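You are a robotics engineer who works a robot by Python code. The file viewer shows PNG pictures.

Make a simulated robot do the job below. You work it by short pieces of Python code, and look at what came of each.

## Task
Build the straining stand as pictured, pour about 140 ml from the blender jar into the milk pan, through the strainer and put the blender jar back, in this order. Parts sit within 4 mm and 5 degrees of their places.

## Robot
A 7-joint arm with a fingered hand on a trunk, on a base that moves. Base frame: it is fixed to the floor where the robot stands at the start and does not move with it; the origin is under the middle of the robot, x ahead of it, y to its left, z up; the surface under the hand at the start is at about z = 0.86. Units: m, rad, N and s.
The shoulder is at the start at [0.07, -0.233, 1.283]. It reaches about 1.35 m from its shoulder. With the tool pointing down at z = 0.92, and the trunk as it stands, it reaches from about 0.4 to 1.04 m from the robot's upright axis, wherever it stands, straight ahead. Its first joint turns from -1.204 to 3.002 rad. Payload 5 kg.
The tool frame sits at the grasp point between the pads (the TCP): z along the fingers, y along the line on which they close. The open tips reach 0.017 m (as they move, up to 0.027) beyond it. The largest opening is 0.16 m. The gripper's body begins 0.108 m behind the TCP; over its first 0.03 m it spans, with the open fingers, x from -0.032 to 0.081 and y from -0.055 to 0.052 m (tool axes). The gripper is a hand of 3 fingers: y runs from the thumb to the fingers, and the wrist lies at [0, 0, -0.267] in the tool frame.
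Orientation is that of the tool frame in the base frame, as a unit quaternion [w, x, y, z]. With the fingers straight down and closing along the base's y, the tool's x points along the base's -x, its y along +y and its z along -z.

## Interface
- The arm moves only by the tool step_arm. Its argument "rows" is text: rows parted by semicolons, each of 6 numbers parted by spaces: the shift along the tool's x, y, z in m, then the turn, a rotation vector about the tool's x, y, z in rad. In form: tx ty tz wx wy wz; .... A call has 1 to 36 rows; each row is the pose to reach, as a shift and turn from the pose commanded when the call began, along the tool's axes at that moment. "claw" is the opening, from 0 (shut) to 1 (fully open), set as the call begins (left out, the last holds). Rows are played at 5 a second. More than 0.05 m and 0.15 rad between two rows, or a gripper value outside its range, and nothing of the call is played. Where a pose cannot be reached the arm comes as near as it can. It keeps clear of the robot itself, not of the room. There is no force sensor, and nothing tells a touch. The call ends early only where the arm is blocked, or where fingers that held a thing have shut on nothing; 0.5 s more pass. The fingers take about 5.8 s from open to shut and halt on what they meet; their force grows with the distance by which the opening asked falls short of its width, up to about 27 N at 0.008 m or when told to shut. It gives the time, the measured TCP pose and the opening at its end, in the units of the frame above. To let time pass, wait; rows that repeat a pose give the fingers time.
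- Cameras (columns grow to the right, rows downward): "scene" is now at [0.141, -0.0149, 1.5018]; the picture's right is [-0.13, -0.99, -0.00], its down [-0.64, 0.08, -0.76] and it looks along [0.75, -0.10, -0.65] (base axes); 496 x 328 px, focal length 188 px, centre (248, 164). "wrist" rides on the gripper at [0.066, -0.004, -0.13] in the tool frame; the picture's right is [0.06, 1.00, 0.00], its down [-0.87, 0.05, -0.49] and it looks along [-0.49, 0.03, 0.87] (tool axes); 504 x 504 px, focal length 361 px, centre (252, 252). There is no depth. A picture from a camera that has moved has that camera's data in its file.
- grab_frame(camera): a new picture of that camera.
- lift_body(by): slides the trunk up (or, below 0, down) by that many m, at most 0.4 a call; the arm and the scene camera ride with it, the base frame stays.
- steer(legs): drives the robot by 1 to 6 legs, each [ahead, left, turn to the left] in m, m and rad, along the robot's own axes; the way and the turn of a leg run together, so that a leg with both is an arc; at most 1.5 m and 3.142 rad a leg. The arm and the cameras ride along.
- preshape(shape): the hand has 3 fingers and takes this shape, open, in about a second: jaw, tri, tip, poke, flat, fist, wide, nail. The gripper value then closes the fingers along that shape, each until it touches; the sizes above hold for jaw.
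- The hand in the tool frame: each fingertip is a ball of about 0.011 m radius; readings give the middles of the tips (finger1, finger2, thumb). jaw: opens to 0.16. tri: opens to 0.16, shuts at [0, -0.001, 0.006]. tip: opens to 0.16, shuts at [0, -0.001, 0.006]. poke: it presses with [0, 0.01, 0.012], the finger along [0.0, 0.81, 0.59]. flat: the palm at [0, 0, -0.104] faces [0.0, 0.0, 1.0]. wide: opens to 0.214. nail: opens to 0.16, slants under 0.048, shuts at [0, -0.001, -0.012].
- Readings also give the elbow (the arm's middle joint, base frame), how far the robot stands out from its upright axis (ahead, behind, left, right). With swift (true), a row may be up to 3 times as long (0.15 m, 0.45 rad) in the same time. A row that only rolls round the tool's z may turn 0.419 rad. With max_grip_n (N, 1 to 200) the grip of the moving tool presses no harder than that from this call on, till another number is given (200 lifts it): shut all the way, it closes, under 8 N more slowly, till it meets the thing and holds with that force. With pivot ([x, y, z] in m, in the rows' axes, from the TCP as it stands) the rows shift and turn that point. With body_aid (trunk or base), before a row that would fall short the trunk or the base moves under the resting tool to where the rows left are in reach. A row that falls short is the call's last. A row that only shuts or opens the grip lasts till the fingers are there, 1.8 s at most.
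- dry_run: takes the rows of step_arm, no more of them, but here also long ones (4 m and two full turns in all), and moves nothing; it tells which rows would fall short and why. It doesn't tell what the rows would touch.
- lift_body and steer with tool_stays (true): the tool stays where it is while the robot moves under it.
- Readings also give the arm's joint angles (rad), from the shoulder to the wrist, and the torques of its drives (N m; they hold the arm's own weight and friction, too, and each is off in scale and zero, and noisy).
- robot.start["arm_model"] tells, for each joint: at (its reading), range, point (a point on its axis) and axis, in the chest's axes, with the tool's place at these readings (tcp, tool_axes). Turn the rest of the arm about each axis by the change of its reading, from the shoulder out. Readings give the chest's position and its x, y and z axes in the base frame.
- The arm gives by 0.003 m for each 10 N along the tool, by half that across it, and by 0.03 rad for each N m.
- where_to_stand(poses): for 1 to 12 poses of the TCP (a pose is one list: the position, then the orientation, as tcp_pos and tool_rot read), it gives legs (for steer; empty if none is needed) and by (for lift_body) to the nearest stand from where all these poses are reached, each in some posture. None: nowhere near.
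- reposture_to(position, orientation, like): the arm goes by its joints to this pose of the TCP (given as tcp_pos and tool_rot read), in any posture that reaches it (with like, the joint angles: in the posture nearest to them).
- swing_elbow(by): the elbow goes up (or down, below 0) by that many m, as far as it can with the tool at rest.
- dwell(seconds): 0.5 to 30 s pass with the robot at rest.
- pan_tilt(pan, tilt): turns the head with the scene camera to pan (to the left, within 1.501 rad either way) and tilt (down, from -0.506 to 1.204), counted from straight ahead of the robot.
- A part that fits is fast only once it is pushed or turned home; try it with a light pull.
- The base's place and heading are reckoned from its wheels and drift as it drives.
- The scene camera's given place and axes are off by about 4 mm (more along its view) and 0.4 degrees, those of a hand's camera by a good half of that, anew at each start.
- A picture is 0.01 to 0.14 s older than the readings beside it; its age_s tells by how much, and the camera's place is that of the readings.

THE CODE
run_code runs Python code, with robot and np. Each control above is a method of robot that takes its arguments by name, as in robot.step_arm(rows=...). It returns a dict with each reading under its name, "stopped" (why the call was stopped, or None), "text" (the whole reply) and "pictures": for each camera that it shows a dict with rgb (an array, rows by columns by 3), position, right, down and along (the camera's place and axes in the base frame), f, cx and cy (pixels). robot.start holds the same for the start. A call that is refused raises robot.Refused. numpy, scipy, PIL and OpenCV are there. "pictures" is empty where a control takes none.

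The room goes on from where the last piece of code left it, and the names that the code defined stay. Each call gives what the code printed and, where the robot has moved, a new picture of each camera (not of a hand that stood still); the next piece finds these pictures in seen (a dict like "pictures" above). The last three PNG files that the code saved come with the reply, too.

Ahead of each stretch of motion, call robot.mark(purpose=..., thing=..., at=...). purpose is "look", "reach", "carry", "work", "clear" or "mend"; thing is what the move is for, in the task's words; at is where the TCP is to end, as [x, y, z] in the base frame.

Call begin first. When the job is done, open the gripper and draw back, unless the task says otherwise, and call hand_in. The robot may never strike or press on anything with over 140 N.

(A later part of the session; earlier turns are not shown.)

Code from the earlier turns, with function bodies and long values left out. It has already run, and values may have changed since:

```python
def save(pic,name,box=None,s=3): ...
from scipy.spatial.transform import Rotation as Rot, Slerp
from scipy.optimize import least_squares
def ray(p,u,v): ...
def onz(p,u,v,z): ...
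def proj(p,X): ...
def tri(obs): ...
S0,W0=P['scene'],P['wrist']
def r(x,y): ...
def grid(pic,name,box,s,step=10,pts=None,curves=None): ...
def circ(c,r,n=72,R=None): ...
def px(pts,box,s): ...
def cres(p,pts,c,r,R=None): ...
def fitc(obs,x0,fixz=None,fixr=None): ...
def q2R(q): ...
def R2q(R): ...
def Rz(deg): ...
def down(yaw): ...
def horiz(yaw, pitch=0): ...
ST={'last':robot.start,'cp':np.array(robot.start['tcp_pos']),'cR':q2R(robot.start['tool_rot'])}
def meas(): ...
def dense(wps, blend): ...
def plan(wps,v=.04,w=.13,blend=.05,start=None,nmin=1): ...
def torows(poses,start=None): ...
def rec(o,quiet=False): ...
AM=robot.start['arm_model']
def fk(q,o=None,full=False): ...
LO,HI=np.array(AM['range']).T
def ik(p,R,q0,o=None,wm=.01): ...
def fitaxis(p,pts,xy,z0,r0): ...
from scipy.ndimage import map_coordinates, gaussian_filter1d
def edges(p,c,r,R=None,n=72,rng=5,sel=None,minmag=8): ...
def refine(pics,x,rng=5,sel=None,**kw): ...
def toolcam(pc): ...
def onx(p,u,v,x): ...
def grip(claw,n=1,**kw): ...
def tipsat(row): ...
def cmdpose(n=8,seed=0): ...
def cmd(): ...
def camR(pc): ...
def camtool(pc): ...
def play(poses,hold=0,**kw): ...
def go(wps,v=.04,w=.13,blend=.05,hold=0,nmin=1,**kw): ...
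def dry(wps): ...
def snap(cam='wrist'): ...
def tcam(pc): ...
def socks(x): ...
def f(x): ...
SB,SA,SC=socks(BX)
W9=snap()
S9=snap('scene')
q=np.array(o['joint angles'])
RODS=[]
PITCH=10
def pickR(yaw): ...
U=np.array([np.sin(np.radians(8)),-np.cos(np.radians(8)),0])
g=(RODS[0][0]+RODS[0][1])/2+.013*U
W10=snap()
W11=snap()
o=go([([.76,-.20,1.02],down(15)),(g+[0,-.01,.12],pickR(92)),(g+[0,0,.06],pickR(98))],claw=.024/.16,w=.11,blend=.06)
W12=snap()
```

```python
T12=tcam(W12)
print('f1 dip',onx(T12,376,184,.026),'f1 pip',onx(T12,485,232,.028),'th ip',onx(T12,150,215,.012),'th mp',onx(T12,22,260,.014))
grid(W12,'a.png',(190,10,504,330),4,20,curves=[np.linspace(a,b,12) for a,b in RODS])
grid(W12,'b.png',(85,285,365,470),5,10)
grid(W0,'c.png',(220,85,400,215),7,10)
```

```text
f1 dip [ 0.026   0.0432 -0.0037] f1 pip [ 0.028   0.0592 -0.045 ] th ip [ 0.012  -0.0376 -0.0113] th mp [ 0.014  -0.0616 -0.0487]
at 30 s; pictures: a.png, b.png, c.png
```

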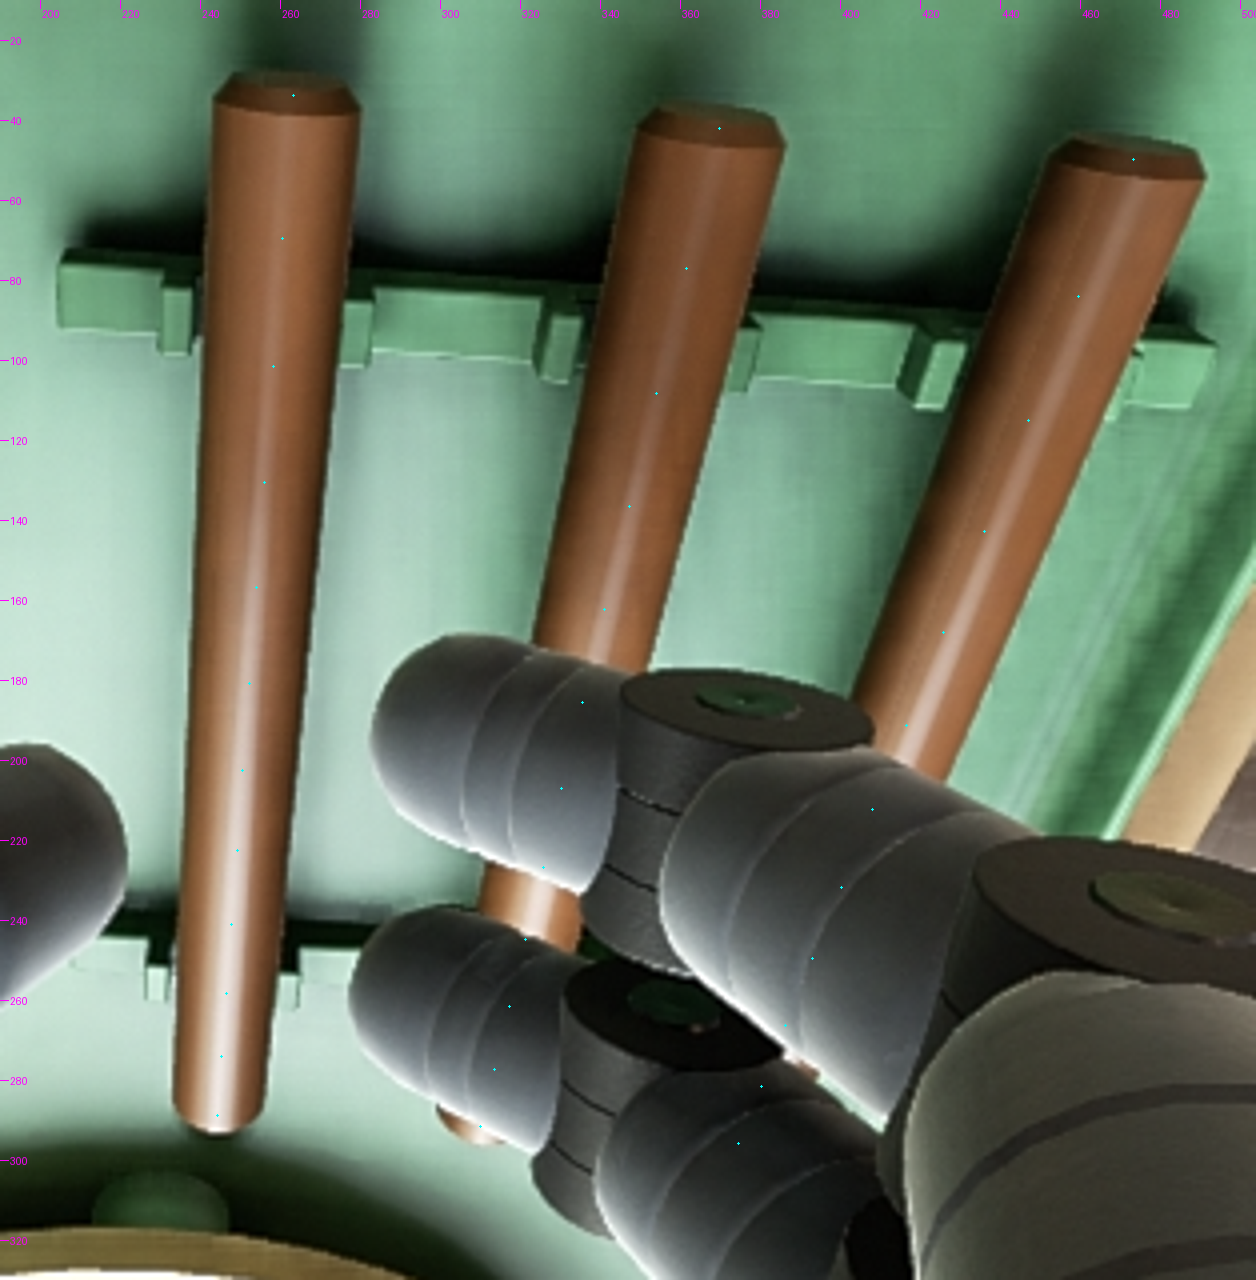

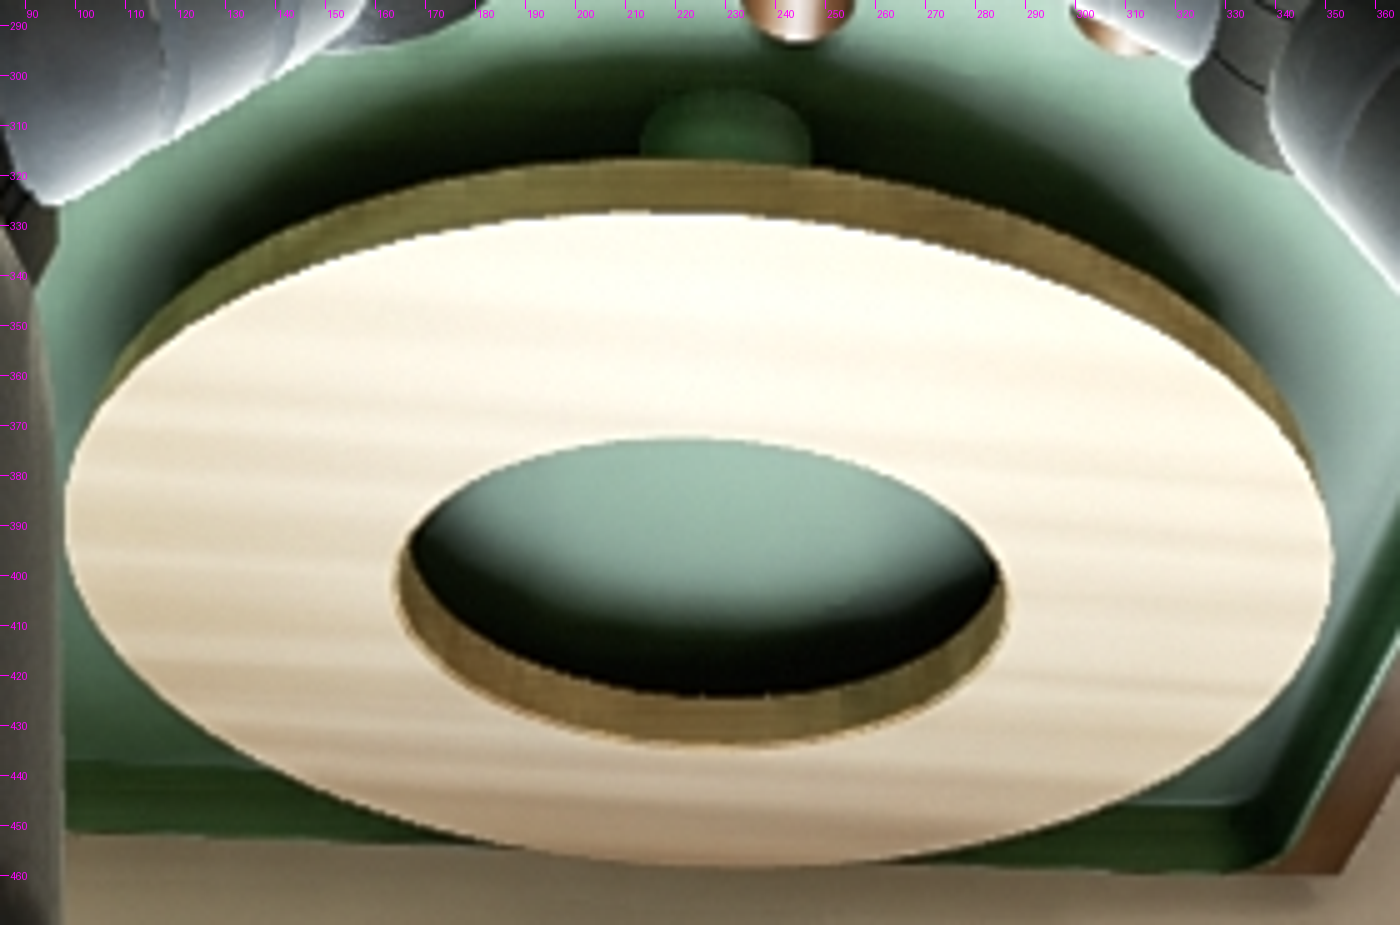

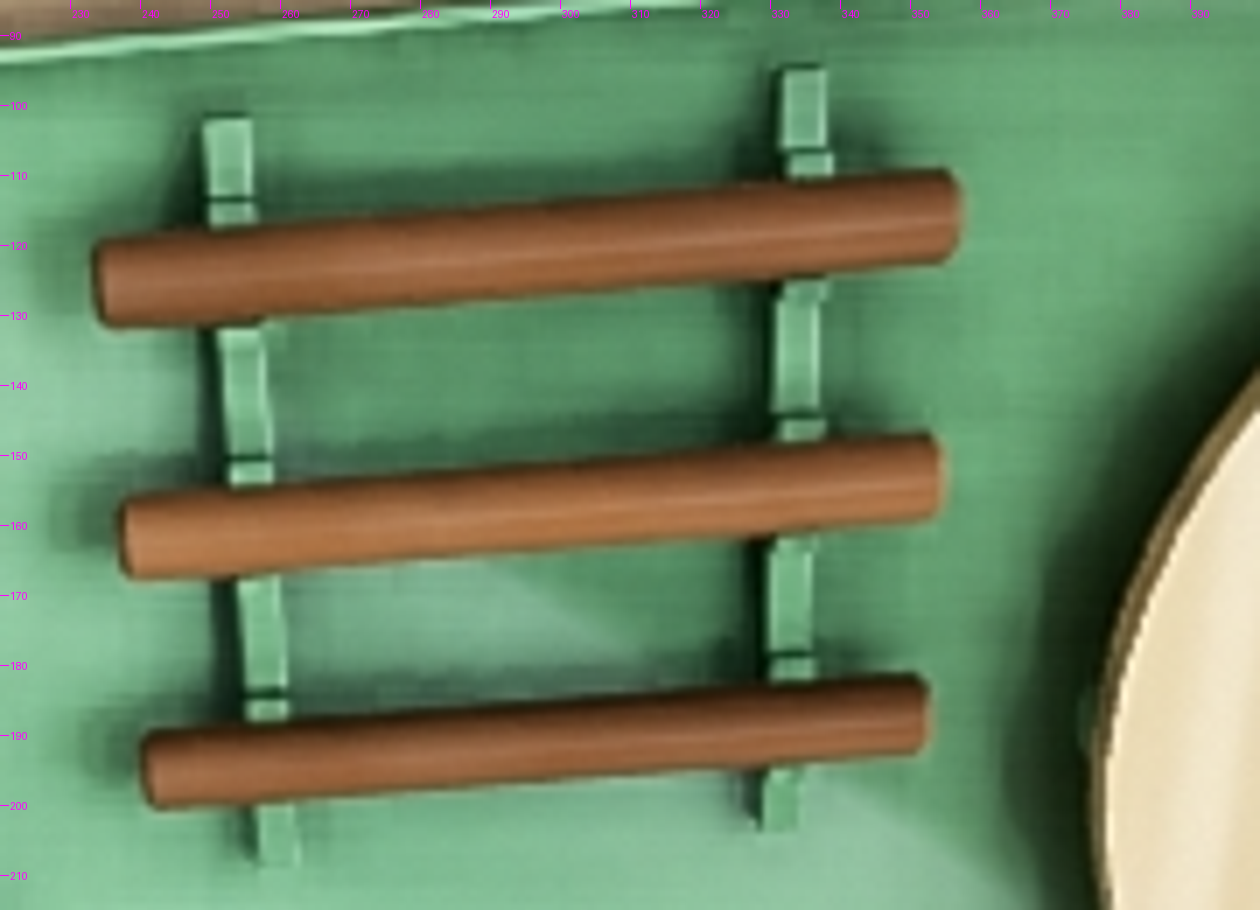

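```python
def linedist(p,pts,c,d):
    out=[]
    for u,v in pts:
        o,e=ray(p,u,v); n=np.cross(e,d); out.append(abs((c-o)@n)/np.linalg.norm(n))
    return np.array(out)
def rodedges(p,a,b,rad=.0075,n=20,rng=4,t0=.05,t1=.95,ok=None):
    d=(b-a)/np.linalg.norm(b-a); im=p['rgb'].astype(float); out=[]; s=np.arange(-rng,rng+.01,.25)
    for t in np.linspace(t0,t1,n):
        X=a+(b-a)*t; nn=np.cross(X-p['position'],d); nn/=np.linalg.norm(nn)
        for sg in (1,-1):
            q=proj(p,X+sg*rad*nn); 
            if ok is not None and not ok(t,q): continue
            tt=proj(p,X+sg*rad*nn+d*.001)-q; m=np.array([tt[1],-tt[0]]); m/=np.linalg.norm(m)
            xy=q+s[:,None]*m
            if xy.min()<1 or xy.max()>503: continue
            pr=np.stack([map_coordinates(im[...,k],[xy[:,1]-.5,xy[:,0]-.5],order=1) for k in range(3)],1)
            g_=np.linalg.norm(gaussian_filter1d(pr,2.5,axis=0,order=1),axis=1)*4; j=np.argmax(g_)
            if 0<j<len(s)-1 and g_[j]>6: out.append(xy[j])
    return np.array(out)
RF=[]
for k,(a,b) in enumerate(RODS):
    e0=rodedges(W0,a,b,rng=2.5); e1=rodedges(W12,a,b,rng=5,ok=(lambda t,q:(k==0 or q[1]<165)))
    c0=(a+b)/2
    def f(x):
        c=np.array([x[0],c0[1],x[1]]);d=np.array([np.sin(x[2]),-np.cos(x[2]),0])
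        return np.r_[(linedist(W0,e0,c,d)-x[3])*400,(linedist(W12,e1,c,d)-x[3])*1000]
    s=least_squares(f,[c0[0],.879,.137,.0075],loss='soft_l1',f_scale=.2,x_scale=.001);print(k,s.x,np.degrees(s.x[2]),np.median(abs(s.fun)));RF.append(s.x)
print('ends',tri([(W12,262,30.5),(W0,240.3,195)]),tri([(W12,368.5,38.3),(W0,237.3,162)]),tri([(W12,472.5,46),(W0,233.5,125.5)]))
print('rail top corner',tri([(W12,204.3,75.5),(W0,257,208.5)]),tri([(W12,494.3,95.5),(W0,249.3,102)]))
print('link',onx(T12,306,193,.015),onx(T12,341,205,.015),onx(T12,365,220,.015))
rg12=px([(65,520),(110,395),(230,297),(430,232),(650,211),(900,232),(1120,305),(1270,415),(1334,560),(1270,705),(1120,797),(930,855),(730,867),(500,843),(280,770),(130,660)],(85,285),5)
x,e,ob=refine([W0],[.661,.288,.888,.117],rng=5,fixz=.888,sel=lambda a,q:q[0]<425 or q[1]<170)
print('ring',fitc([(W12,rg12),ob[0]],[.661,.288,.888,.117]))
RG=fitc([(W12,rg12),ob[0]],[.661,.288,.888,.117])[0]; rg0=ob[0][1]
h12=px([(392,580),(430,520),(540,462),(690,437),(850,460),(960,525),(1010,605),(960,685),(850,733),(720,747),(560,722),(440,660)],(85,285),5)
print('hole',fitc([(W12,h12)],[.661,.288,.888,.055],fixz=RG[2]))
print('under',fitaxis(W12,px([(120,350),(240,255),(430,183),(650,157),(900,178),(1120,255),(1250,355)],(85,285),5),RG[:2],.878,.117))
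sk12=px([(640,150),(655,113),(690,93),(730,88),(770,97),(800,120),(811,155)],(85,285),5)
for z in (.861,.863,.865):
    c=fitc([(W12,sk12)],[.675,.19,z,.013],fixz=z,fixr=.013);print(c,np.linalg.norm(c[0][:2]-RG[:2]),np.degrees(np.arctan2(*(c[0][:2]-RG[:2])[::-1])))
```

```text
0 [0.6837 0.8776 0.1403 0.008 ] 8.041218211255089 0.06176889196014869
1 [0.6389 0.8783 0.1404 0.0079] 8.04565872031623 0.12668203412508697
2 [0.594  0.8784 0.1425 0.0079] 8.16444271352083 0.10125868723962814
ends (array([ 0.6946, -0.0064,  0.8754]), [array([-0.62,  1.13]), array([-0.3 , -0.13])]) (array([ 0.6494, -0.0127,  0.8763]), [array([-1.07,  1.91]), array([-0.55, -0.15])]) (array([ 0.6043, -0.0191,  0.8762]), [array([-1.09,  1.62]), array([-0.49, -0.1 ])])
rail top corner (array([0.7174, 0.0185, 0.865 ]), [array([-0.07,  0.03]), array([ 0.01, -0.01])]) (array([ 0.577 , -0.0014,  0.8677]), [array([-1.36,  1.7 ]), array([-0.64, -0.18])])
link [0.015  0.0213 0.0131] [0.015  0.0336 0.0018] [ 0.015   0.0394 -0.0115]
ring (array([0.6625, 0.2903, 0.8876, 0.1146]), np.float64(0.36))
hole (array([0.6624, 0.2905, 0.8876, 0.0561]), np.float64(0.61))
under (array([0.8772, 0.1145]), np.float64(0.5180183757397572))
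(array([0.6761, 0.1921, 0.861 , 0.013 ]), np.float64(0.7)) 0.09915654483568367 -82.10392120553153
(array([0.6763, 0.1899, 0.863 , 0.013 ]), np.float64(0.6)) 0.10132111028568923 -82.13714182252454
(array([0.6766, 0.1878, 0.865 , 0.013 ]), np.float64(0.5)) 0.10349019417286225 -82.16979045881317
at 30 s; pictures: none, as the robot has not moved
```

```python
U=np.array([np.sin(.1405),-np.cos(.1405),0])
RC=[np.array([RF[k][0],(RODS[k][0][1]+RODS[k][1][1])/2,.8777]) for k in range(3)]
INH=np.array([0,0,.0048])
def rodgrasp(k,lean=8):
    R=Rot.from_rotvec(-U*np.radians(lean))*pickR(98.05)
    return RC[k]+.015*U-R.apply(INH),R
gp,gR=rodgrasp(0);print(gp)
robot.mark(purpose='reach',thing='first rod',at=list(gp))
o=go([(gp+[0,0,.025],gR),(gp,gR)],v=.015,blend=.015,claw=.021/.16)
W13=snap()
def rodfit(pc,a,b,ok=None,rng=8,t0=.05,t1=.95,rad=.0079):
    for rg_ in (rng,3):
        e=rodedges(pc,a,b,rad,n=40,rng=rg_,ok=ok,t0=t0,t1=t1)
        d=(b-a)/np.linalg.norm(b-a); n1=np.cross(d,(a+b)/2-pc['position']);n1/=np.linalg.norm(n1);n2=np.cross(d,n1)
        def ends(x): return a+x[0]*n1+x[1]*n2,b+x[2]*n1+x[3]*n2
        def f(x):
            A,B=ends(x);return (linedist(pc,e,A,(B-A)/np.linalg.norm(B-A))-rad)*2000
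        s=least_squares(f,np.zeros(4),loss='cauchy',f_scale=.4,x_scale=.001)
        a,b=ends(s.x)
    return a,b,np.median(abs(s.fun)),len(e)
T=tcam(W13);UT=np.array([np.cos(np.radians(PITCH)),0,-np.sin(np.radians(PITCH))])
print(rodfit(T,INH-.0908*UT,INH+.0608*UT))
grid(W13,'a.png',(120,0,420,400),3,20)
```

```text
[0.6866 0.0532 0.8824]
# 14 stopped: None | t 31.8 pos [0.6886, 0.0534, 0.8863] rot [-0.006, 0.747, -0.656, -0.11] w 0.0205
  q [1.895, 0.279, -2.126, 1.803, -0.906, 0.365, -0.171] tau [45.06, -0.66, 7.88, -0.35, 0.61, 0.31, -0.02] elbow [0.5973, -0.3583, 1.4385]
  tips [[0.0155, 0.0214, 0.0062], [-0.0147, 0.0209, 0.0067], [0.0005, -0.0211, 0.0047]]
  rows 6 err mm [2.  0.2 3.9] deg [ 0.04 -0.22  0.05]
  cam-tcp minus cmd mm [1.7 0.6 5.5] deg [ 0.06 -0.07  0.02]
(array([-0.0893,  0.0006,  0.0212]), array([ 0.06  ,  0.0008, -0.005 ]), np.float64(0.13450486248002375), 80)
at 32 s; pictures: scene, wrist, a.png
```

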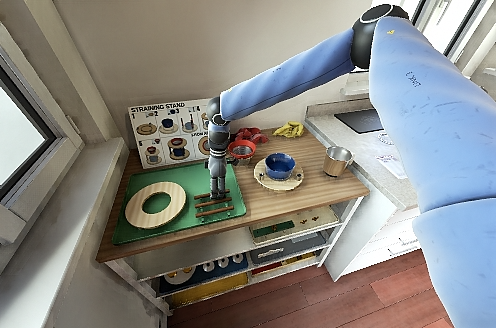

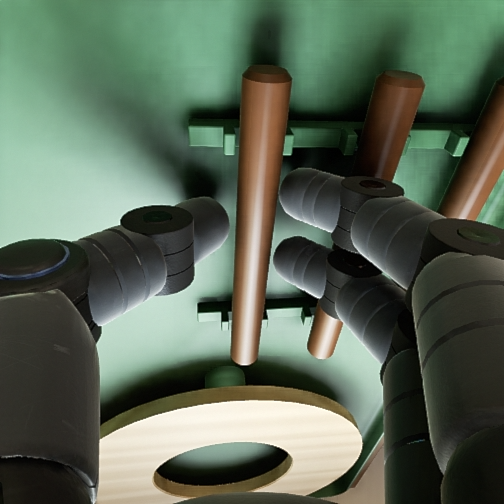

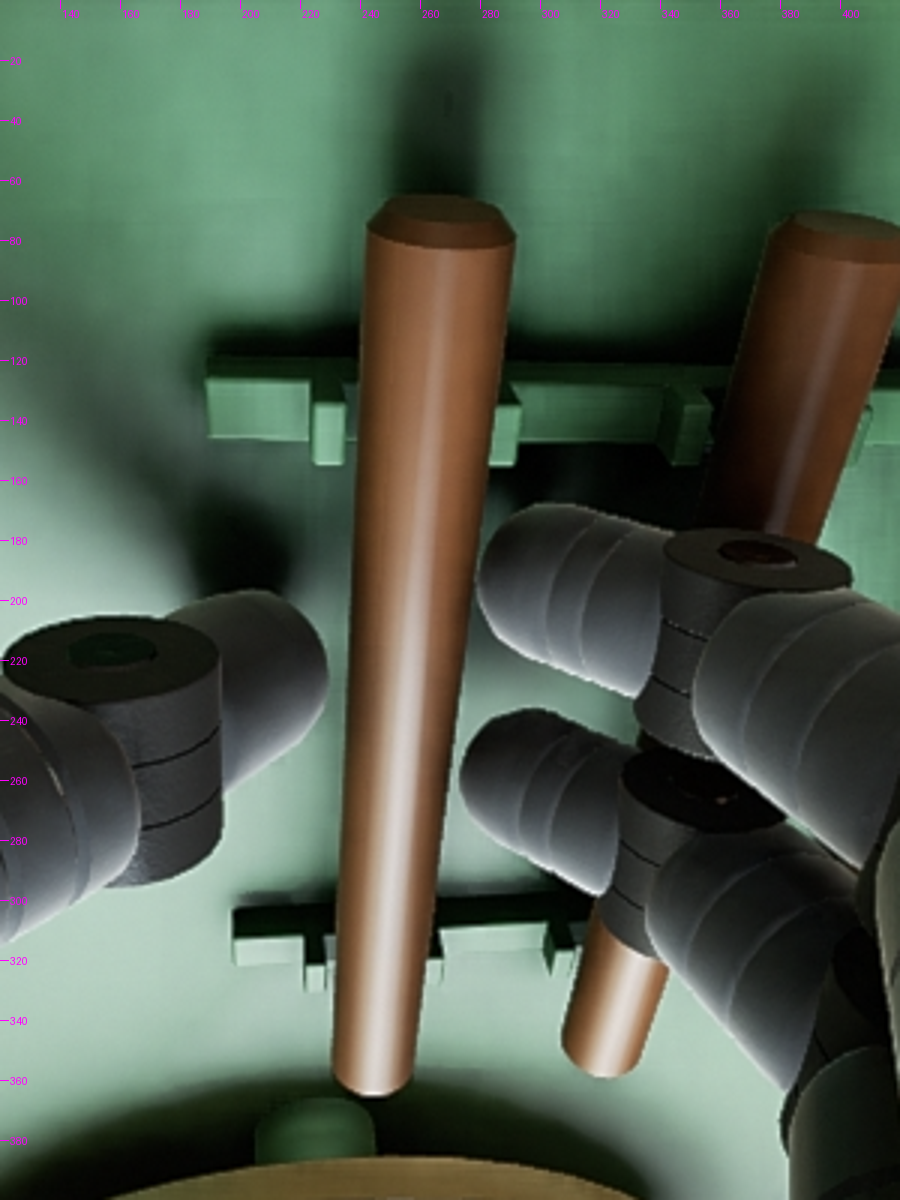

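```python
NT=np.array([np.sin(np.radians(PITCH)),0,np.cos(np.radians(PITCH))])
# rod length from start view
for k,(ua,va,ub,vb) in enumerate([(240.0,195,352.8,187),(237,162,354.8,153),(233.2,125.5,357.4,116)]):
    a=onz(W0,ua,va,.8777); b=onz(W0,ub,vb,.8777+.0055); print('L',np.linalg.norm((a-b)[:2]))
for Lr in (.149,.150,.151,.152):
    def f(x):
        top=np.array([0,x[2],x[0]])+x[1]*UT
        return np.r_[proj(T,top)-[267,69.5],proj(T,top-(Lr-.0022)*UT-.0079*NT)-[244.7,365.3]]
    print(Lr,least_squares(f,[.005,.06,0]).x)
e2=rodedges(T,INH-.09*UT+[0,.0445,.006],INH+.06*UT+[0,.0445,.006],.0079,n=60,rng=6,ok=lambda t,q:(q[1]<125 or 330<q[1]<350))
print(rodfit(T,INH-.09*UT+[0,.0445,.006],INH+.06*UT+[0,.0445,.006],ok=lambda t,q:(q[1]<120 or 325<q[1]<350)))
Wd=[W12,W13]
print('rail corner',tri([(W12,204.3,75.5),(W13,188.7,125.3),(W0,257,208.5)]),tri([(W12,204.3,75.5),(W13,188.7,125.3)]))
print('end',tri([(W13,267,69.5),(W0,240.0,195)]))
```

```text
L 0.15060442037877592
L 0.1501263171711757
L 0.15074610219803433
0.149 [0.0047 0.0616 0.0006]
0.15 [0.0055 0.0616 0.0007]
0.151 [0.0062 0.0615 0.0007]
0.152 [0.007  0.0615 0.0007]
(array([-0.0885,  0.0451,  0.0277]), array([ 0.0589,  0.0442, -0.0007]), np.float64(0.006546345757280081), 14)
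rail corner (array([0.7169, 0.0188, 0.8679]), [array([0.29, 2.29]), array([ 1.01, -3.63]), array([0.22, 0.44])]) (array([0.7168, 0.0157, 0.8782]), [array([-1.44,  1.08]), array([ 1.81, -1.54])])
end (array([ 0.6943, -0.0058,  0.8775]), [array([ 0.83, -1.58]), array([0.39, 0.18])])
at 32 s; pictures: none, as the robot has not moved
```

```python
for pc,a,b in ((W12,[262,30.2],[244.5,293.5]),(W13,[267,69.5],[244.7,365.3])):
    def f(x): return np.r_[proj(pc,x)-a,proj(pc,x-(.1503-.0022)*U+[0,0,.0079])-b]
    s=least_squares(f,[.69,0,.878]);print(s.x,s.fun)
grid(W11,'a.png',(0,170,80,260),10,10)
grid(W11,'b.png',(415,165,504,310),8,10)
grid(W12,'c.png',(170,155,350,305),7,10)
for pc in (W11,W12): print(proj(tcam(pc),pc['tips']))
```

```text
[ 0.6946 -0.0076  0.8804] [ 0.1263  0.0086 -0.2004 -0.0136]
[ 0.6956 -0.0063  0.8826] [-0.3998 -0.0286  0.7157  0.0512]
[[476.839  208.2276]
 [454.475  271.2129]
 [ 27.9633 218.032 ]]
[[310.2146 197.5936]
 [302.7307 262.5983]
 [194.6217 226.9314]]
at 32 s; pictures: a.png, b.png, c.png
```

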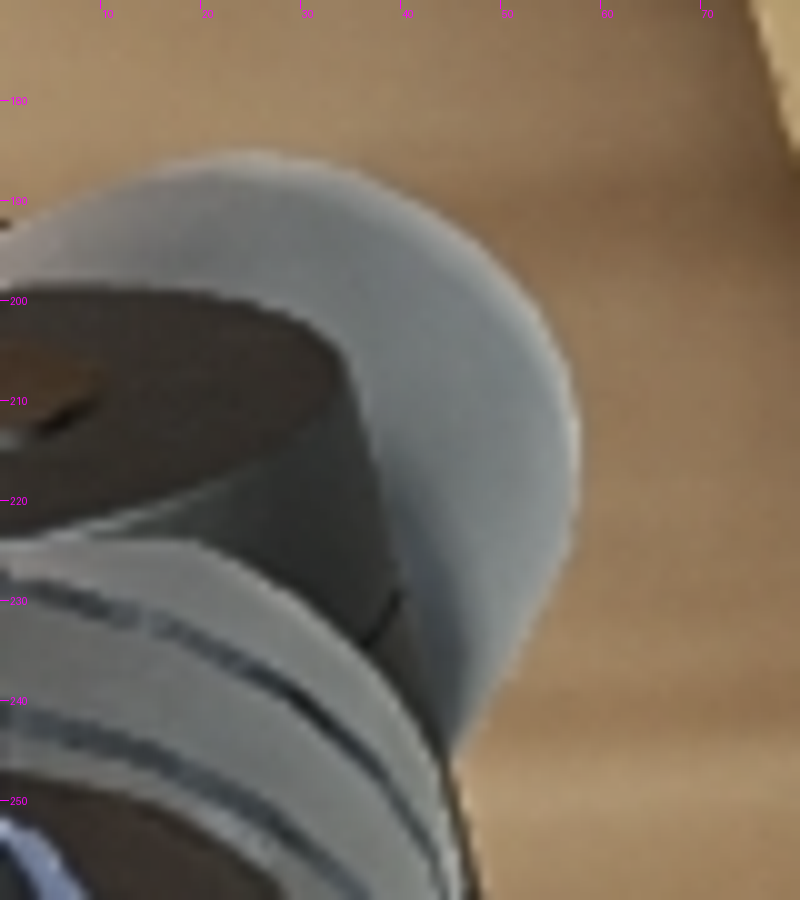

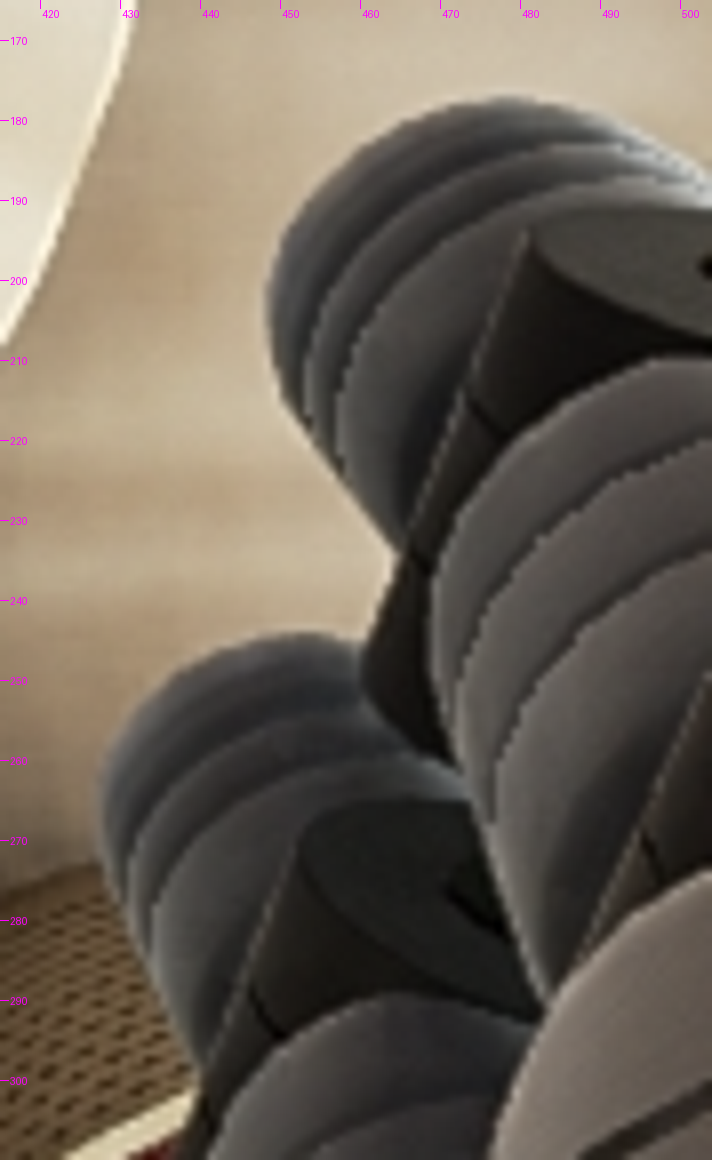

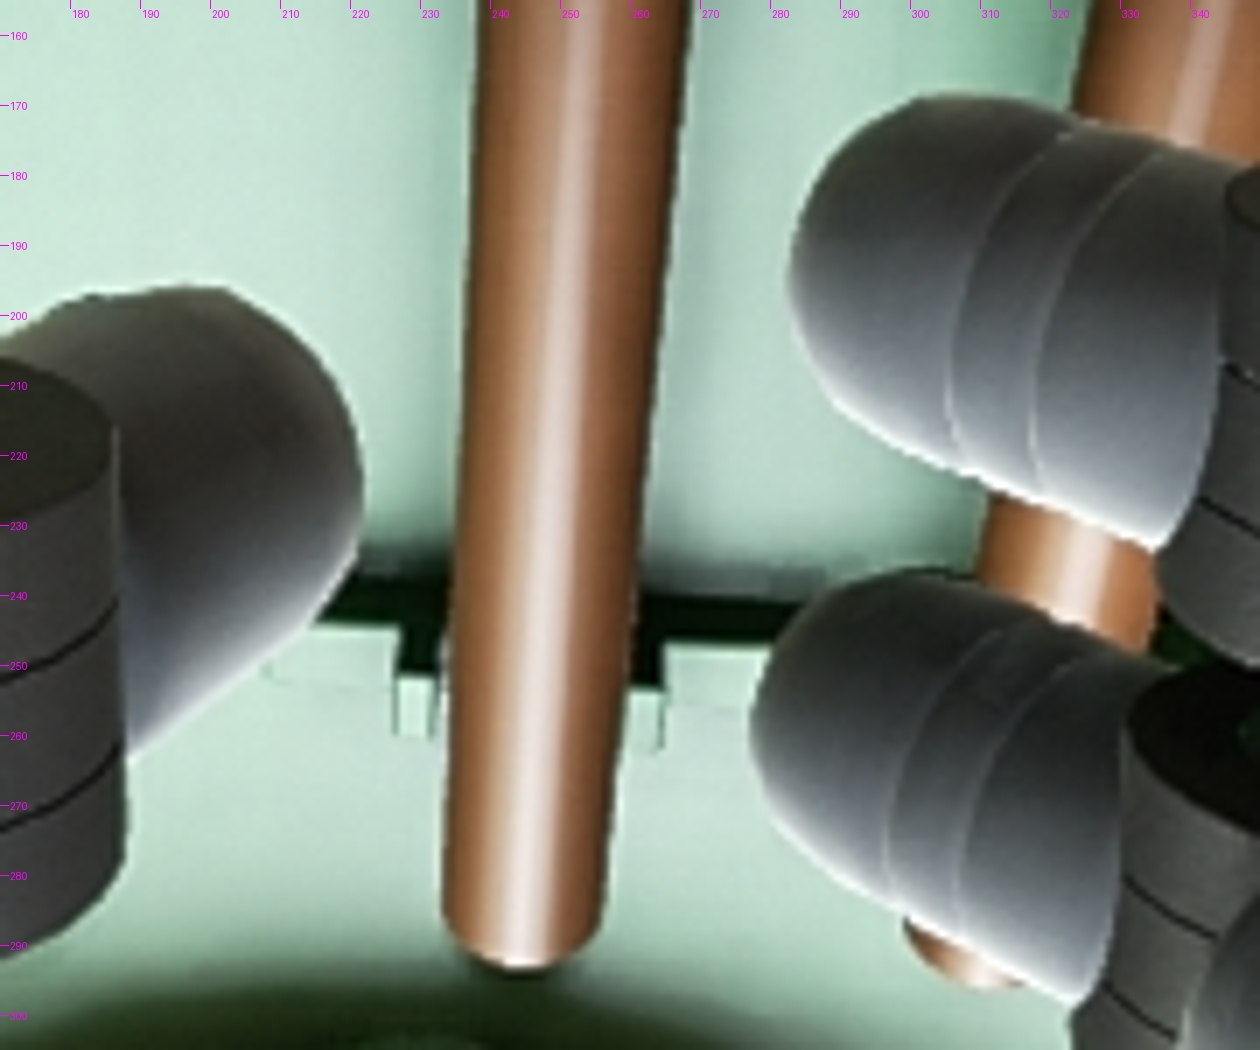

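```python
o=grip(0,max_grip_n=25)
W14=snap();T=tcam(W14)
print(rodfit(T,INH-.089*UT,INH+.061*UT,ok=lambda t,q:not(165<q[1]<290)))
if .011<o['gripper_width']<.018:
    robot.mark(purpose='carry',thing='first rod',at=[SB[0]-.005,SB[1],.972])
    o=go([(gp+[0,0,.05],gR)],v=.02)
    W15=snap();T=tcam(W15)
    print(rodfit(T,INH-.089*UT,INH+.061*UT,ok=lambda t,q:not(165<q[1]<290)))
```

```text
# 15 stopped: None | t 32.9 pos [0.6877, 0.0543, 0.8854] rot [-0.006, 0.747, -0.655, -0.111] w 0.0134
  q [1.895, 0.279, -2.126, 1.803, -0.906, 0.365, -0.171] tau [45.61, 0.96, 8.4, -0.86, 0.59, 0.45, -0.11] elbow [0.5972, -0.3547, 1.4377]
  tips [[0.0151, 0.0163, 0.0054], [-0.0148, 0.0162, 0.0056], [0.0001, -0.0164, 0.005]]
  cam-tcp minus cmd mm [1.5 0.9 3.1] deg [-0.03 -0.14  0.12]
(array([-0.088 , -0.0007,  0.0183]), array([ 0.0595,  0.0002, -0.0091]), np.float64(0.2624819143219915), 43)
# 16 stopped: None | t 34.4 pos [0.6868, 0.0535, 0.9327] rot [-0.005, 0.746, -0.657, -0.111] w 0.0125
  q [1.955, 0.293, -2.098, 1.822, -0.935, 0.421, -0.157] tau [48.32, 0.8, 10.55, -3.17, 0.74, 0.41, -0.08] elbow [0.5828, -0.3611, 1.4669]
  tips [[0.0151, 0.0163, 0.0054], [-0.0148, 0.0162, 0.0056], [0.0001, -0.0164, 0.005]]
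  rows 5 err mm [0.2 0.3 0.3] deg [ 0.01 -0.05 -0.09]
  cam-tcp minus cmd mm [ 0.6 -1.5  1.9] deg [-0.05  0.08  0.1 ]
(array([-0.0879, -0.0012,  0.019 ]), array([ 0.0601,  0.0003, -0.0055]), np.float64(0.17114684647964729), 43)
at 34 s; pictures: scene, wrist
```

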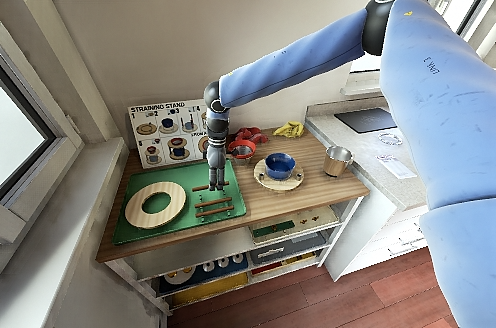

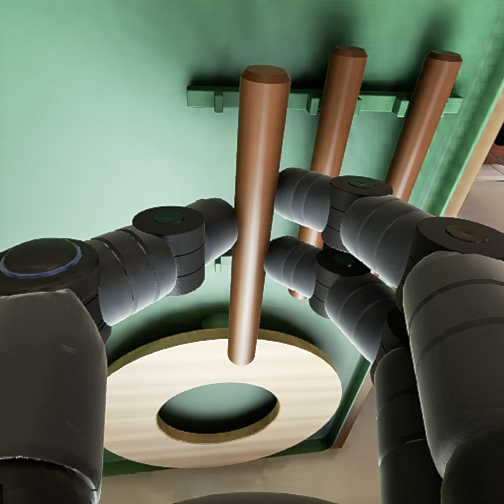

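```python
BOT=np.array([-.0879,-.001,.020])
def overs(S,R,gap,bot=None): return np.r_[S[:2],S[2]+gap]-R.apply(BOT if bot is None else bot)
def drypath(wps,**kw):
    ps=plan(wps,start=cmd(),**kw); o=robot.dry_run(rows=torows(ps,cmd())); print(len(ps),o['text'].split('\n')[0]); return ps
for h in (0,10,20,30):
    R=horiz(h,PITCH); print(h,np.degrees((R*gR.inv()).magnitude()))
    ps=drypath([(gp+[0,-.01,.10],gR),(overs(SB,R,.08),R),(overs(SB,R,.012),R),(overs(SB,R,-.025),R)],w=.12,blend=.04)
```

```text
0 119.97113178163066
23 would fall short: row 21, 22, 23 (row 21: joint 3, 7 at its end (1 is at the shoulder); short by 0.038 m and 0.017 rad; another posture of the arm reaches the last pose; with body_aid the robot looks for a place from which the rows are in reach)
10 125.90155141957916
24 would fall short: row 21, 22, 23, 24 (row 21: joint 3, 7 at its end (1 is at the shoulder); short by 0.014 m and 0.052 rad; another posture of the arm reaches the last pose; with body_aid the robot looks for a place from which the rows are in reach)
20 132.11338521680906
25 would fall short: row 22, 23, 24, 25 (row 22: joint 3, 7 at its end (1 is at the shoulder); short by 0.025 m and 0.087 rad; another posture of the arm reaches the last pose; with body_aid the robot looks for a place from which the rows are in reach)
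30 138.55764419870937
26 would fall short: row 22, 23, 24, 25, 26 (row 22: joint 3, 7 at its end (1 is at the shoulder); short by 0.004 m and 0.035 rad; another posture of the arm reaches the last pose; with body_aid the robot looks for a place from which the rows are in reach)
at 34 s; pictures: scene, wrist
```

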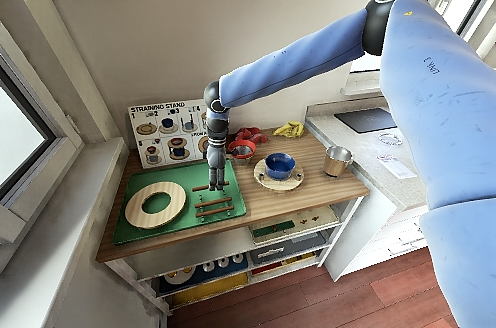

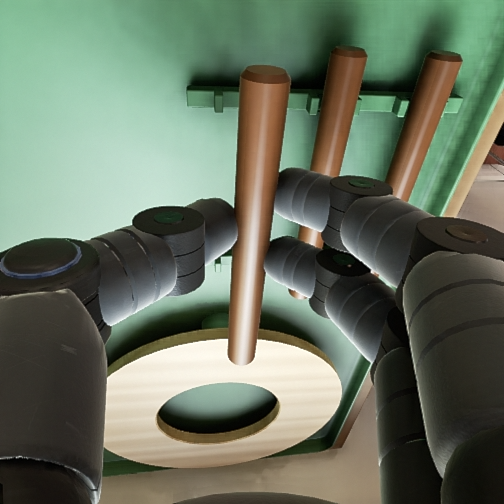

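```python
def oshift(dz=0,dx=0,dy=0):
    o=dict(ST['last']); o['chest position']=np.array(o['chest position'])+[dx,dy,dz]; return o
def ikq3(p,R,q0,j,val,o):
    idx=[i for i in range(7) if i!=j]
    def full(x): q=np.zeros(7);q[idx]=x;q[j]=val;return q
    def f(x): a,b=fk(full(x),o); return np.r_[(a-p)*3,(b*R.inv()).as_rotvec()]
    s=least_squares(f,np.array(q0)[idx],method='lm');return full(s.x),np.linalg.norm(s.fun)
for dz in (0,-.2):
  for h in (-40,-20,0,20):
    R=horiz(h,PITCH);p=overs(SB,R,-.024);q=np.array([1.75,.63,-2.3,2.04,-.4,-1.6,-2.1]);print('dz',dz,'h',h)
    oo=oshift(dz)
    for q2 in (0,.3,.6,.9,1.1):
        q,e=ikq3(p,R,q,1,q2,oo)
        if e<1e-3: print('   ',np.round(q,2),'margin',round(min((q-LO).min(),(HI-q).min()),2),np.round(fk(q,oo,True)[2][3],2))
```

```text
dz 0 h -40
    [ 1.86  0.   -3.03  1.81  1.78 -2.33 -3.41] margin -0.46 [ 0.62 -0.23  1.41]
    [ 1.79  0.3  -2.68  1.86  1.31 -2.12 -3.34] margin -0.34 [ 0.61 -0.38  1.37]
    [ 1.56  0.6  -2.17  1.93  0.53 -1.96 -3.02] margin -0.02 [ 0.55 -0.52  1.26]
dz 0 h -20
    [ 1.87  0.   -3.2   1.94  1.96 -1.91 -3.43] margin -0.64 [ 0.62 -0.23  1.41]
    [ 1.85  0.3  -2.9   1.99  1.55 -1.74 -3.41] margin -0.41 [ 0.6  -0.39  1.4 ]
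    [ 1.79  0.6  -2.55  2.05  0.7  -1.62 -2.98] margin 0.01 [ 0.54 -0.53  1.35]
dz 0 h 0
    [ 2.08  0.   -3.31  2.09  0.58 -1.38 -2.01] margin -0.74 [ 0.58 -0.24  1.52]
    [ 2.01  0.3  -3.14  2.07  1.05 -1.29 -2.79] margin -0.57 [ 0.57 -0.4   1.48]
    [ 1.9   0.6  -2.84  2.07  1.05 -1.18 -3.17] margin -0.27 [ 0.53 -0.54  1.4 ]
    [ 1.57  0.9  -2.3   2.08  0.89 -1.06 -3.5 ] margin -0.5 [ 0.44 -0.65  1.26]
dz 0 h 20
    [ 1.87  0.   -3.21  1.93 -1.83 -1.96  0.28] margin -0.65 [ 0.62 -0.24  1.41]
    [ 1.86  0.3  -2.9   1.9  -2.15 -2.14  0.2 ] margin -0.69 [ 0.6  -0.39  1.4 ]
    [ 1.71  0.6  -2.47  1.87 -2.46 -2.32  0.04] margin -1.0 [ 0.55 -0.53  1.32]
dz -0.2 h -40
    [ 2.19  0.   -3.01  1.94  1.94 -2.43 -3.65] margin -0.65 [ 0.55 -0.23  1.38]
    [ 2.1   0.3  -2.69  1.98  1.53 -2.25 -3.64] margin -0.64 [ 0.56 -0.38  1.33]
    [ 1.86  0.6  -2.21  2.03  0.91 -2.08 -3.49] margin -0.49 [ 0.54 -0.52  1.2 ]
dz -0.2 h -20
    [ 2.38  0.   -2.81  2.15 -1.16 -0.89 -0.67] margin -0.25 [ 0.48 -0.22  1.46]
    [ 2.24  0.3  -2.5   2.13 -1.49 -1.   -0.77] margin -0.02 [ 0.52 -0.38  1.39]
    [ 1.25  0.9  -1.34  2.18  0.02 -1.62 -3.25] margin -0.25 [ 0.43 -0.65  0.97]
dz -0.2 h 0
    [ 2.49  0.   -3.25  2.22  0.22 -1.12 -1.72] margin -0.68 [ 0.44 -0.24  1.51]
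    [ 2.49  0.3  -3.05  2.22  0.13 -1.11 -1.99] margin -0.49 [ 0.43 -0.39  1.49]
    [ 2.41  0.6  -2.82  2.22  0.02 -1.1  -2.26] margin -0.25 [ 0.41 -0.54  1.41]
    [ 2.18  0.9  -2.43  2.22 -0.09 -1.11 -2.57] margin 0.13 [ 0.39 -0.66  1.27]
dz -0.2 h 20
    [ 2.33  0.   -3.62  2.12  1.33 -0.84 -2.52] margin -1.06 [ 0.5  -0.25  1.44]
    [ 2.43  0.3  -3.36  2.14  1.01 -0.73 -2.63] margin -0.79 [ 0.45 -0.41  1.46]
    [ 2.45  0.6  -3.12  2.15  0.71 -0.66 -2.75] margin -0.55 [ 0.4  -0.55  1.42]
    [ 2.37  0.9  -2.8   2.16  0.41 -0.61 -2.88] margin -0.24 [ 0.35 -0.66  1.31]
    [ 2.15  1.1  -2.43  2.16  0.18 -0.59 -2.99] margin 0.02 [ 0.32 -0.72  1.21]
at 34 s; pictures: none, as the robot has not moved
```

```python
AX=np.array(AM['axis']);AX/=np.linalg.norm(AX,axis=1)[:,None];PT=np.array(AM['point']);AT=np.array(AM['at']);TC=np.array(AM['tcp']);TA=np.array(AM['tool_axes']).T
KK=np.array([[[0,-a[2],a[1]],[a[2],0,-a[0]],[-a[1],a[0],0]] for a in AX]);K2=KK@KK
def fkb(Q):
    n=len(Q);R=np.tile(np.eye(3),(n,1,1));t=np.zeros((n,3));P_=[];A_=[]
    for i in range(7):
        P_.append(R@PT[i]+t);A_.append(R@AX[i]);d=(Q[:,i]-AT[i])[:,None,None]
        Ri=np.eye(3)+np.sin(d)*KK[i]+(1-np.cos(d))*K2[i]
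        t=t+np.einsum('nij,nj->ni',R,PT[i]-Ri@PT[i]);R=R@Ri
    p=R@TC+t;P_=np.stack(P_,1);A_=np.stack(A_,1)
    J=np.concatenate([np.cross(A_,p[:,None]-P_),A_*.3],2).transpose(0,2,1)
    return p,R@TA,J,P_
def ikb(p,R,Q,sh=(0,0,0),it=60):
    o=ST['last'];C=np.array(o['chest axes']).T;cp=np.array(o['chest position'])+sh
    pt=C.T@(np.array(p)-cp-[.006,-.002,-.002]);Mt=C.T@R.as_matrix();Q=Q.copy()
    for k in range(it):
        a,M,J,P_=fkb(Q);e=np.c_[pt-a,.3*Rot.from_matrix(Mt@M.transpose(0,2,1)).as_rotvec()]
        dq=(J.transpose(0,2,1)@np.linalg.solve(J@J.transpose(0,2,1)+1e-4*np.eye(6),e[...,None]))[...,0]
        dq*=np.minimum(1,.4/np.abs(dq).max(1,keepdims=True).clip(1e-9));Q=np.clip(Q+dq,LO,HI)
    ok=np.linalg.norm(e,axis=1)<1e-3
    return Q[ok],P_[ok]@C.T+cp
def marg(Q): return np.minimum(Q-LO,HI-Q).min(-1)
rg=np.random.default_rng(0);Q0=LO+(HI-LO)*rg.random((500,7));Q0[:,2]=-np.abs(Q0[:,2])
for dz in (0,-.15):
  for h in (-80,-60,-40,-20,0,20,40,60):
    R=horiz(h,PITCH);p=overs(SB,R,-.024);Q,P_=ikb(p,R,Q0,(0,0,dz))
    for nm,m in (('q7<0',(Q[:,6]<0)&(Q[:,2]<0)),('q7>0',(Q[:,6]>0)&(Q[:,2]<0))):
        if m.any():
            i=np.argmax(np.where(m,marg(Q),-1));print(dz,h,nm,m.sum(),np.round(Q[i],2),round(marg(Q[i]),2),np.round(P_[i,3],2))
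```

```text
0 -60 q7>0 92 [ 0.45 -0.35 -0.21  1.65  1.41 -0.06  0.94] 0.05 [ 0.33 -0.03  0.83]
0 -40 q7<0 85 [ 1.35  0.69 -1.8   1.95  0.01 -1.95 -2.77] 0.06 [ 0.51 -0.56  1.17]
0 -40 q7>0 101 [ 0.33 -0.15 -0.34  1.89  1.26 -0.42  0.91] 0.21 [ 0.28 -0.13  0.77]
0 -20 q7<0 146 [ 1.65  0.75 -2.17  2.07 -0.21 -1.61 -2.41] 0.39 [ 0.5  -0.59  1.29]
0 -20 q7>0 91 [ 0.24  0.12 -0.38  2.05  0.96 -0.77  1.18] 0.47 [ 0.24 -0.28  0.75]
0 0 q7>0 126 [ 1.21  0.99 -1.82  2.1   0.79 -1.    2.58] 0.42 [ 0.38 -0.68  1.15]
0 20 q7>0 124 [ 0.17  0.51 -0.04  2.05 -0.51 -0.55  2.33] 0.47 [ 0.19 -0.5   0.8 ]
0 40 q7<0 7 [-1.12  2.54 -0.02  1.86  1.13 -0.27 -3.  ] 0.0 [ 0.5  -0.55  1.45]
0 40 q7>0 113 [ 0.26  0.62 -0.01  1.89 -0.81 -0.14  2.42] 0.58 [ 0.22 -0.56  0.85]
0 60 q7>0 132 [ 0.46  0.82 -0.29  1.67 -0.86  0.32  2.39] 0.61 [ 0.28 -0.64  0.95]
-0.15 -40 q7<0 12 [ 1.23  0.72 -1.35  2.05 -0.18 -2.01 -2.97] 0.0 [ 0.49 -0.58  0.99]
-0.15 -40 q7>0 96 [ 0.51 -0.29 -0.25  1.99  1.34 -0.45  0.56] 0.11 [ 0.36 -0.06  0.68]
-0.15 -20 q7<0 126 [ 1.02  0.8  -0.98  2.16 -0.9  -1.65 -2.58] 0.35 [ 0.43 -0.61  0.93]
-0.15 -20 q7>0 190 [ 0.44 -0.1  -0.26  2.15  1.15 -0.9   0.67] 0.3 [ 0.34 -0.17  0.64]
-0.15 0 q7<0 153 [ 2.04  0.93 -2.42  2.22  0.21 -1.14 -2.86] 0.14 [ 0.4  -0.67  1.27]
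-0.15 0 q7>0 98 [ 0.33  0.16 -0.    2.22 -0.19 -1.14  1.88] 0.29 [ 0.28 -0.32  0.62]
-0.15 20 q7>0 60 [ 0.39  0.57 -0.    2.14 -0.81 -0.69  2.68] 0.32 [ 0.29 -0.54  0.71]
-0.15 40 q7<0 12 [-0.81  2.46 -0.01  1.98  0.89 -0.2  -2.9 ] 0.1 [ 0.41 -0.59  1.41]
-0.15 40 q7>0 70 [ 0.45  0.7  -0.01  1.98 -0.95 -0.21  2.69] 0.32 [ 0.29 -0.59  0.76]
-0.15 60 q7<0 12 [-0.89  2.51 -0.05  1.74  1.1   0.21 -2.8 ] 0.05 [ 0.45 -0.56  1.39]
-0.15 60 q7>0 103 [ 0.6   0.8  -0.16  1.75 -1.04  0.24  2.57] 0.43 [ 0.32 -0.63  0.83]
at 34 s; pictures: none, as the robot has not moved
```

```python
for nm,S in (('B',SB),('A',SA),('C',SC)):
  for h in (-35,-28,-20,-12,-5):
    R=horiz(h,PITCH);Q,P_=ikb(overs(S,R,-.024),R,Q0[:250]);m=(Q[:,6]<0)&(Q[:,2]<-1)
    if m.any():
        i=np.argmax(np.where(m,marg(Q),-1));print(nm,h,np.round(Q[i],2),round(marg(Q[i]),2),np.round(P_[i,3],2))
        ps=drypath([(gp+[0,-.01,.10],gR),(overs(S,R,.08),R),(overs(S,R,.012),R),(overs(S,R,-.025),R)],w=.12,blend=.04)
```

```text
B -35 [ 1.41  0.71 -1.89  1.99  0.01 -1.87 -2.74] 0.14 [ 0.51 -0.57  1.2 ]
20 would fall short: row 16, 17, 18, 19, 20 (row 16: joint 3, 5 at its end (1 is at the shoulder); short by 0.024 m and 0.14 rad; another posture of the arm reaches the last pose; with body_aid the robot looks for a place from which the rows are in reach)
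B -28 [ 1.51  0.74 -2.02  2.04 -0.01 -1.75 -2.67] 0.26 [ 0.51 -0.59  1.24]
21 would fall short: row 17, 18, 19, 20, 21 (row 17: joint 3, 5 at its end (1 is at the shoulder); short by 0.022 m and 0.122 rad; another posture of the arm reaches the last pose; with body_aid the robot looks for a place from which the rows are in reach)
B -20 [ 1.64  0.75 -2.16  2.07 -0.22 -1.61 -2.4 ] 0.39 [ 0.5  -0.59  1.29]
21 would fall short: row 17, 18, 19, 20, 21 (row 17: joint 3, 5 at its end (1 is at the shoulder); short by 0.007 m and 0.035 rad; another posture of the arm reaches the last pose; with body_aid the robot looks for a place from which the rows are in reach)
B -12 [ 1.84  0.58 -2.38  2.07 -0.97 -1.49 -1.48] 0.19 [ 0.54 -0.52  1.38]
22 every row is in reach
A -20 [ 1.56  0.6  -2.17  2.28 -0.   -1.98 -2.56] 0.03 [ 0.55 -0.52  1.26]
21 would fall short: row 17, 18, 19, 20, 21 (row 17: joint 3, 5 at its end (1 is at the shoulder); short by 0.014 m and 0.122 rad; another posture of the arm reaches the last pose; with body_aid the robot looks for a place from which the rows are in reach)
A -12 [ 1.74  0.54 -2.4   2.32  0.02 -1.85 -2.42] 0.16 [ 0.56 -0.5   1.34]
22 would fall short: row 17, 18, 19, 20, 21, 22 (row 17: joint 3, 5 at its end (1 is at the shoulder); short by 0.005 m and 0.052 rad; another posture of the arm reaches the last pose; with body_aid the robot looks for a place from which the rows are in reach)
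A -5 [ 1.23  0.75 -1.63  2.32 -1.14 -1.8  -1.93] 0.19 [ 0.48 -0.59  1.13]
22 would fall short: row 17, 18, 19, 20, 21, 22 (row 17: joint 3, 5 at its end (1 is at the shoulder); short by 0.006 m and 0.052 rad; another posture of the arm reaches the last pose; with body_aid the robot looks for a place from which the rows are in reach)
C -28 [ 1.75  0.8  -2.43  2.35  0.01 -1.92 -2.42] 0.09 [ 0.48 -0.62  1.32]
21 would fall short: row 15, 16, 17, 18, 19, 20, 21 (row 15: joint 3, 5 at its end (1 is at the shoulder); short by 0.01 m and 0.052 rad; another posture of the arm reaches the last pose; with body_aid the robot looks for a place from which the rows are in reach)
C -20 [ 0.86  0.97 -1.19  2.37 -1.24 -1.85 -1.99] 0.15 [ 0.34 -0.68  1.07]
21 would fall short: row 15, 16, 17, 18, 19, 20, 21 (row 15: joint 3, 5 at its end (1 is at the shoulder); short by 0.011 m and 0.052 rad; another posture of the arm reaches the last pose; with body_aid the robot looks for a place from which the rows are in reach)
C -12 [ 1.42  0.98 -1.88  2.38 -1.29 -1.77 -1.6 ] 0.13 [ 0.41 -0.68  1.22]
22 would fall short: row 16, 17, 18, 19, 20, 21, 22 (row 16: joint 3, 5 at its end (1 is at the shoulder); short by 0.015 m and 0.087 rad; another posture of the arm reaches the last pose; with body_aid the robot looks for a place from which the rows are in reach)
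C -5 [ 1.81  0.79 -2.44  2.38 -1.35 -1.77 -1.18] 0.12 [ 0.48 -0.61  1.35]
22 would fall short: row 16, 17, 18, 19, 20, 21, 22 (row 16: joint 3, 4, 5 at its end (1 is at the shoulder); short by 0.009 m and 0.052 rad; another posture of the arm reaches the last pose; with body_aid the robot looks for a place from which the rows are in reach)
at 34 s; pictures: scene, wrist
```

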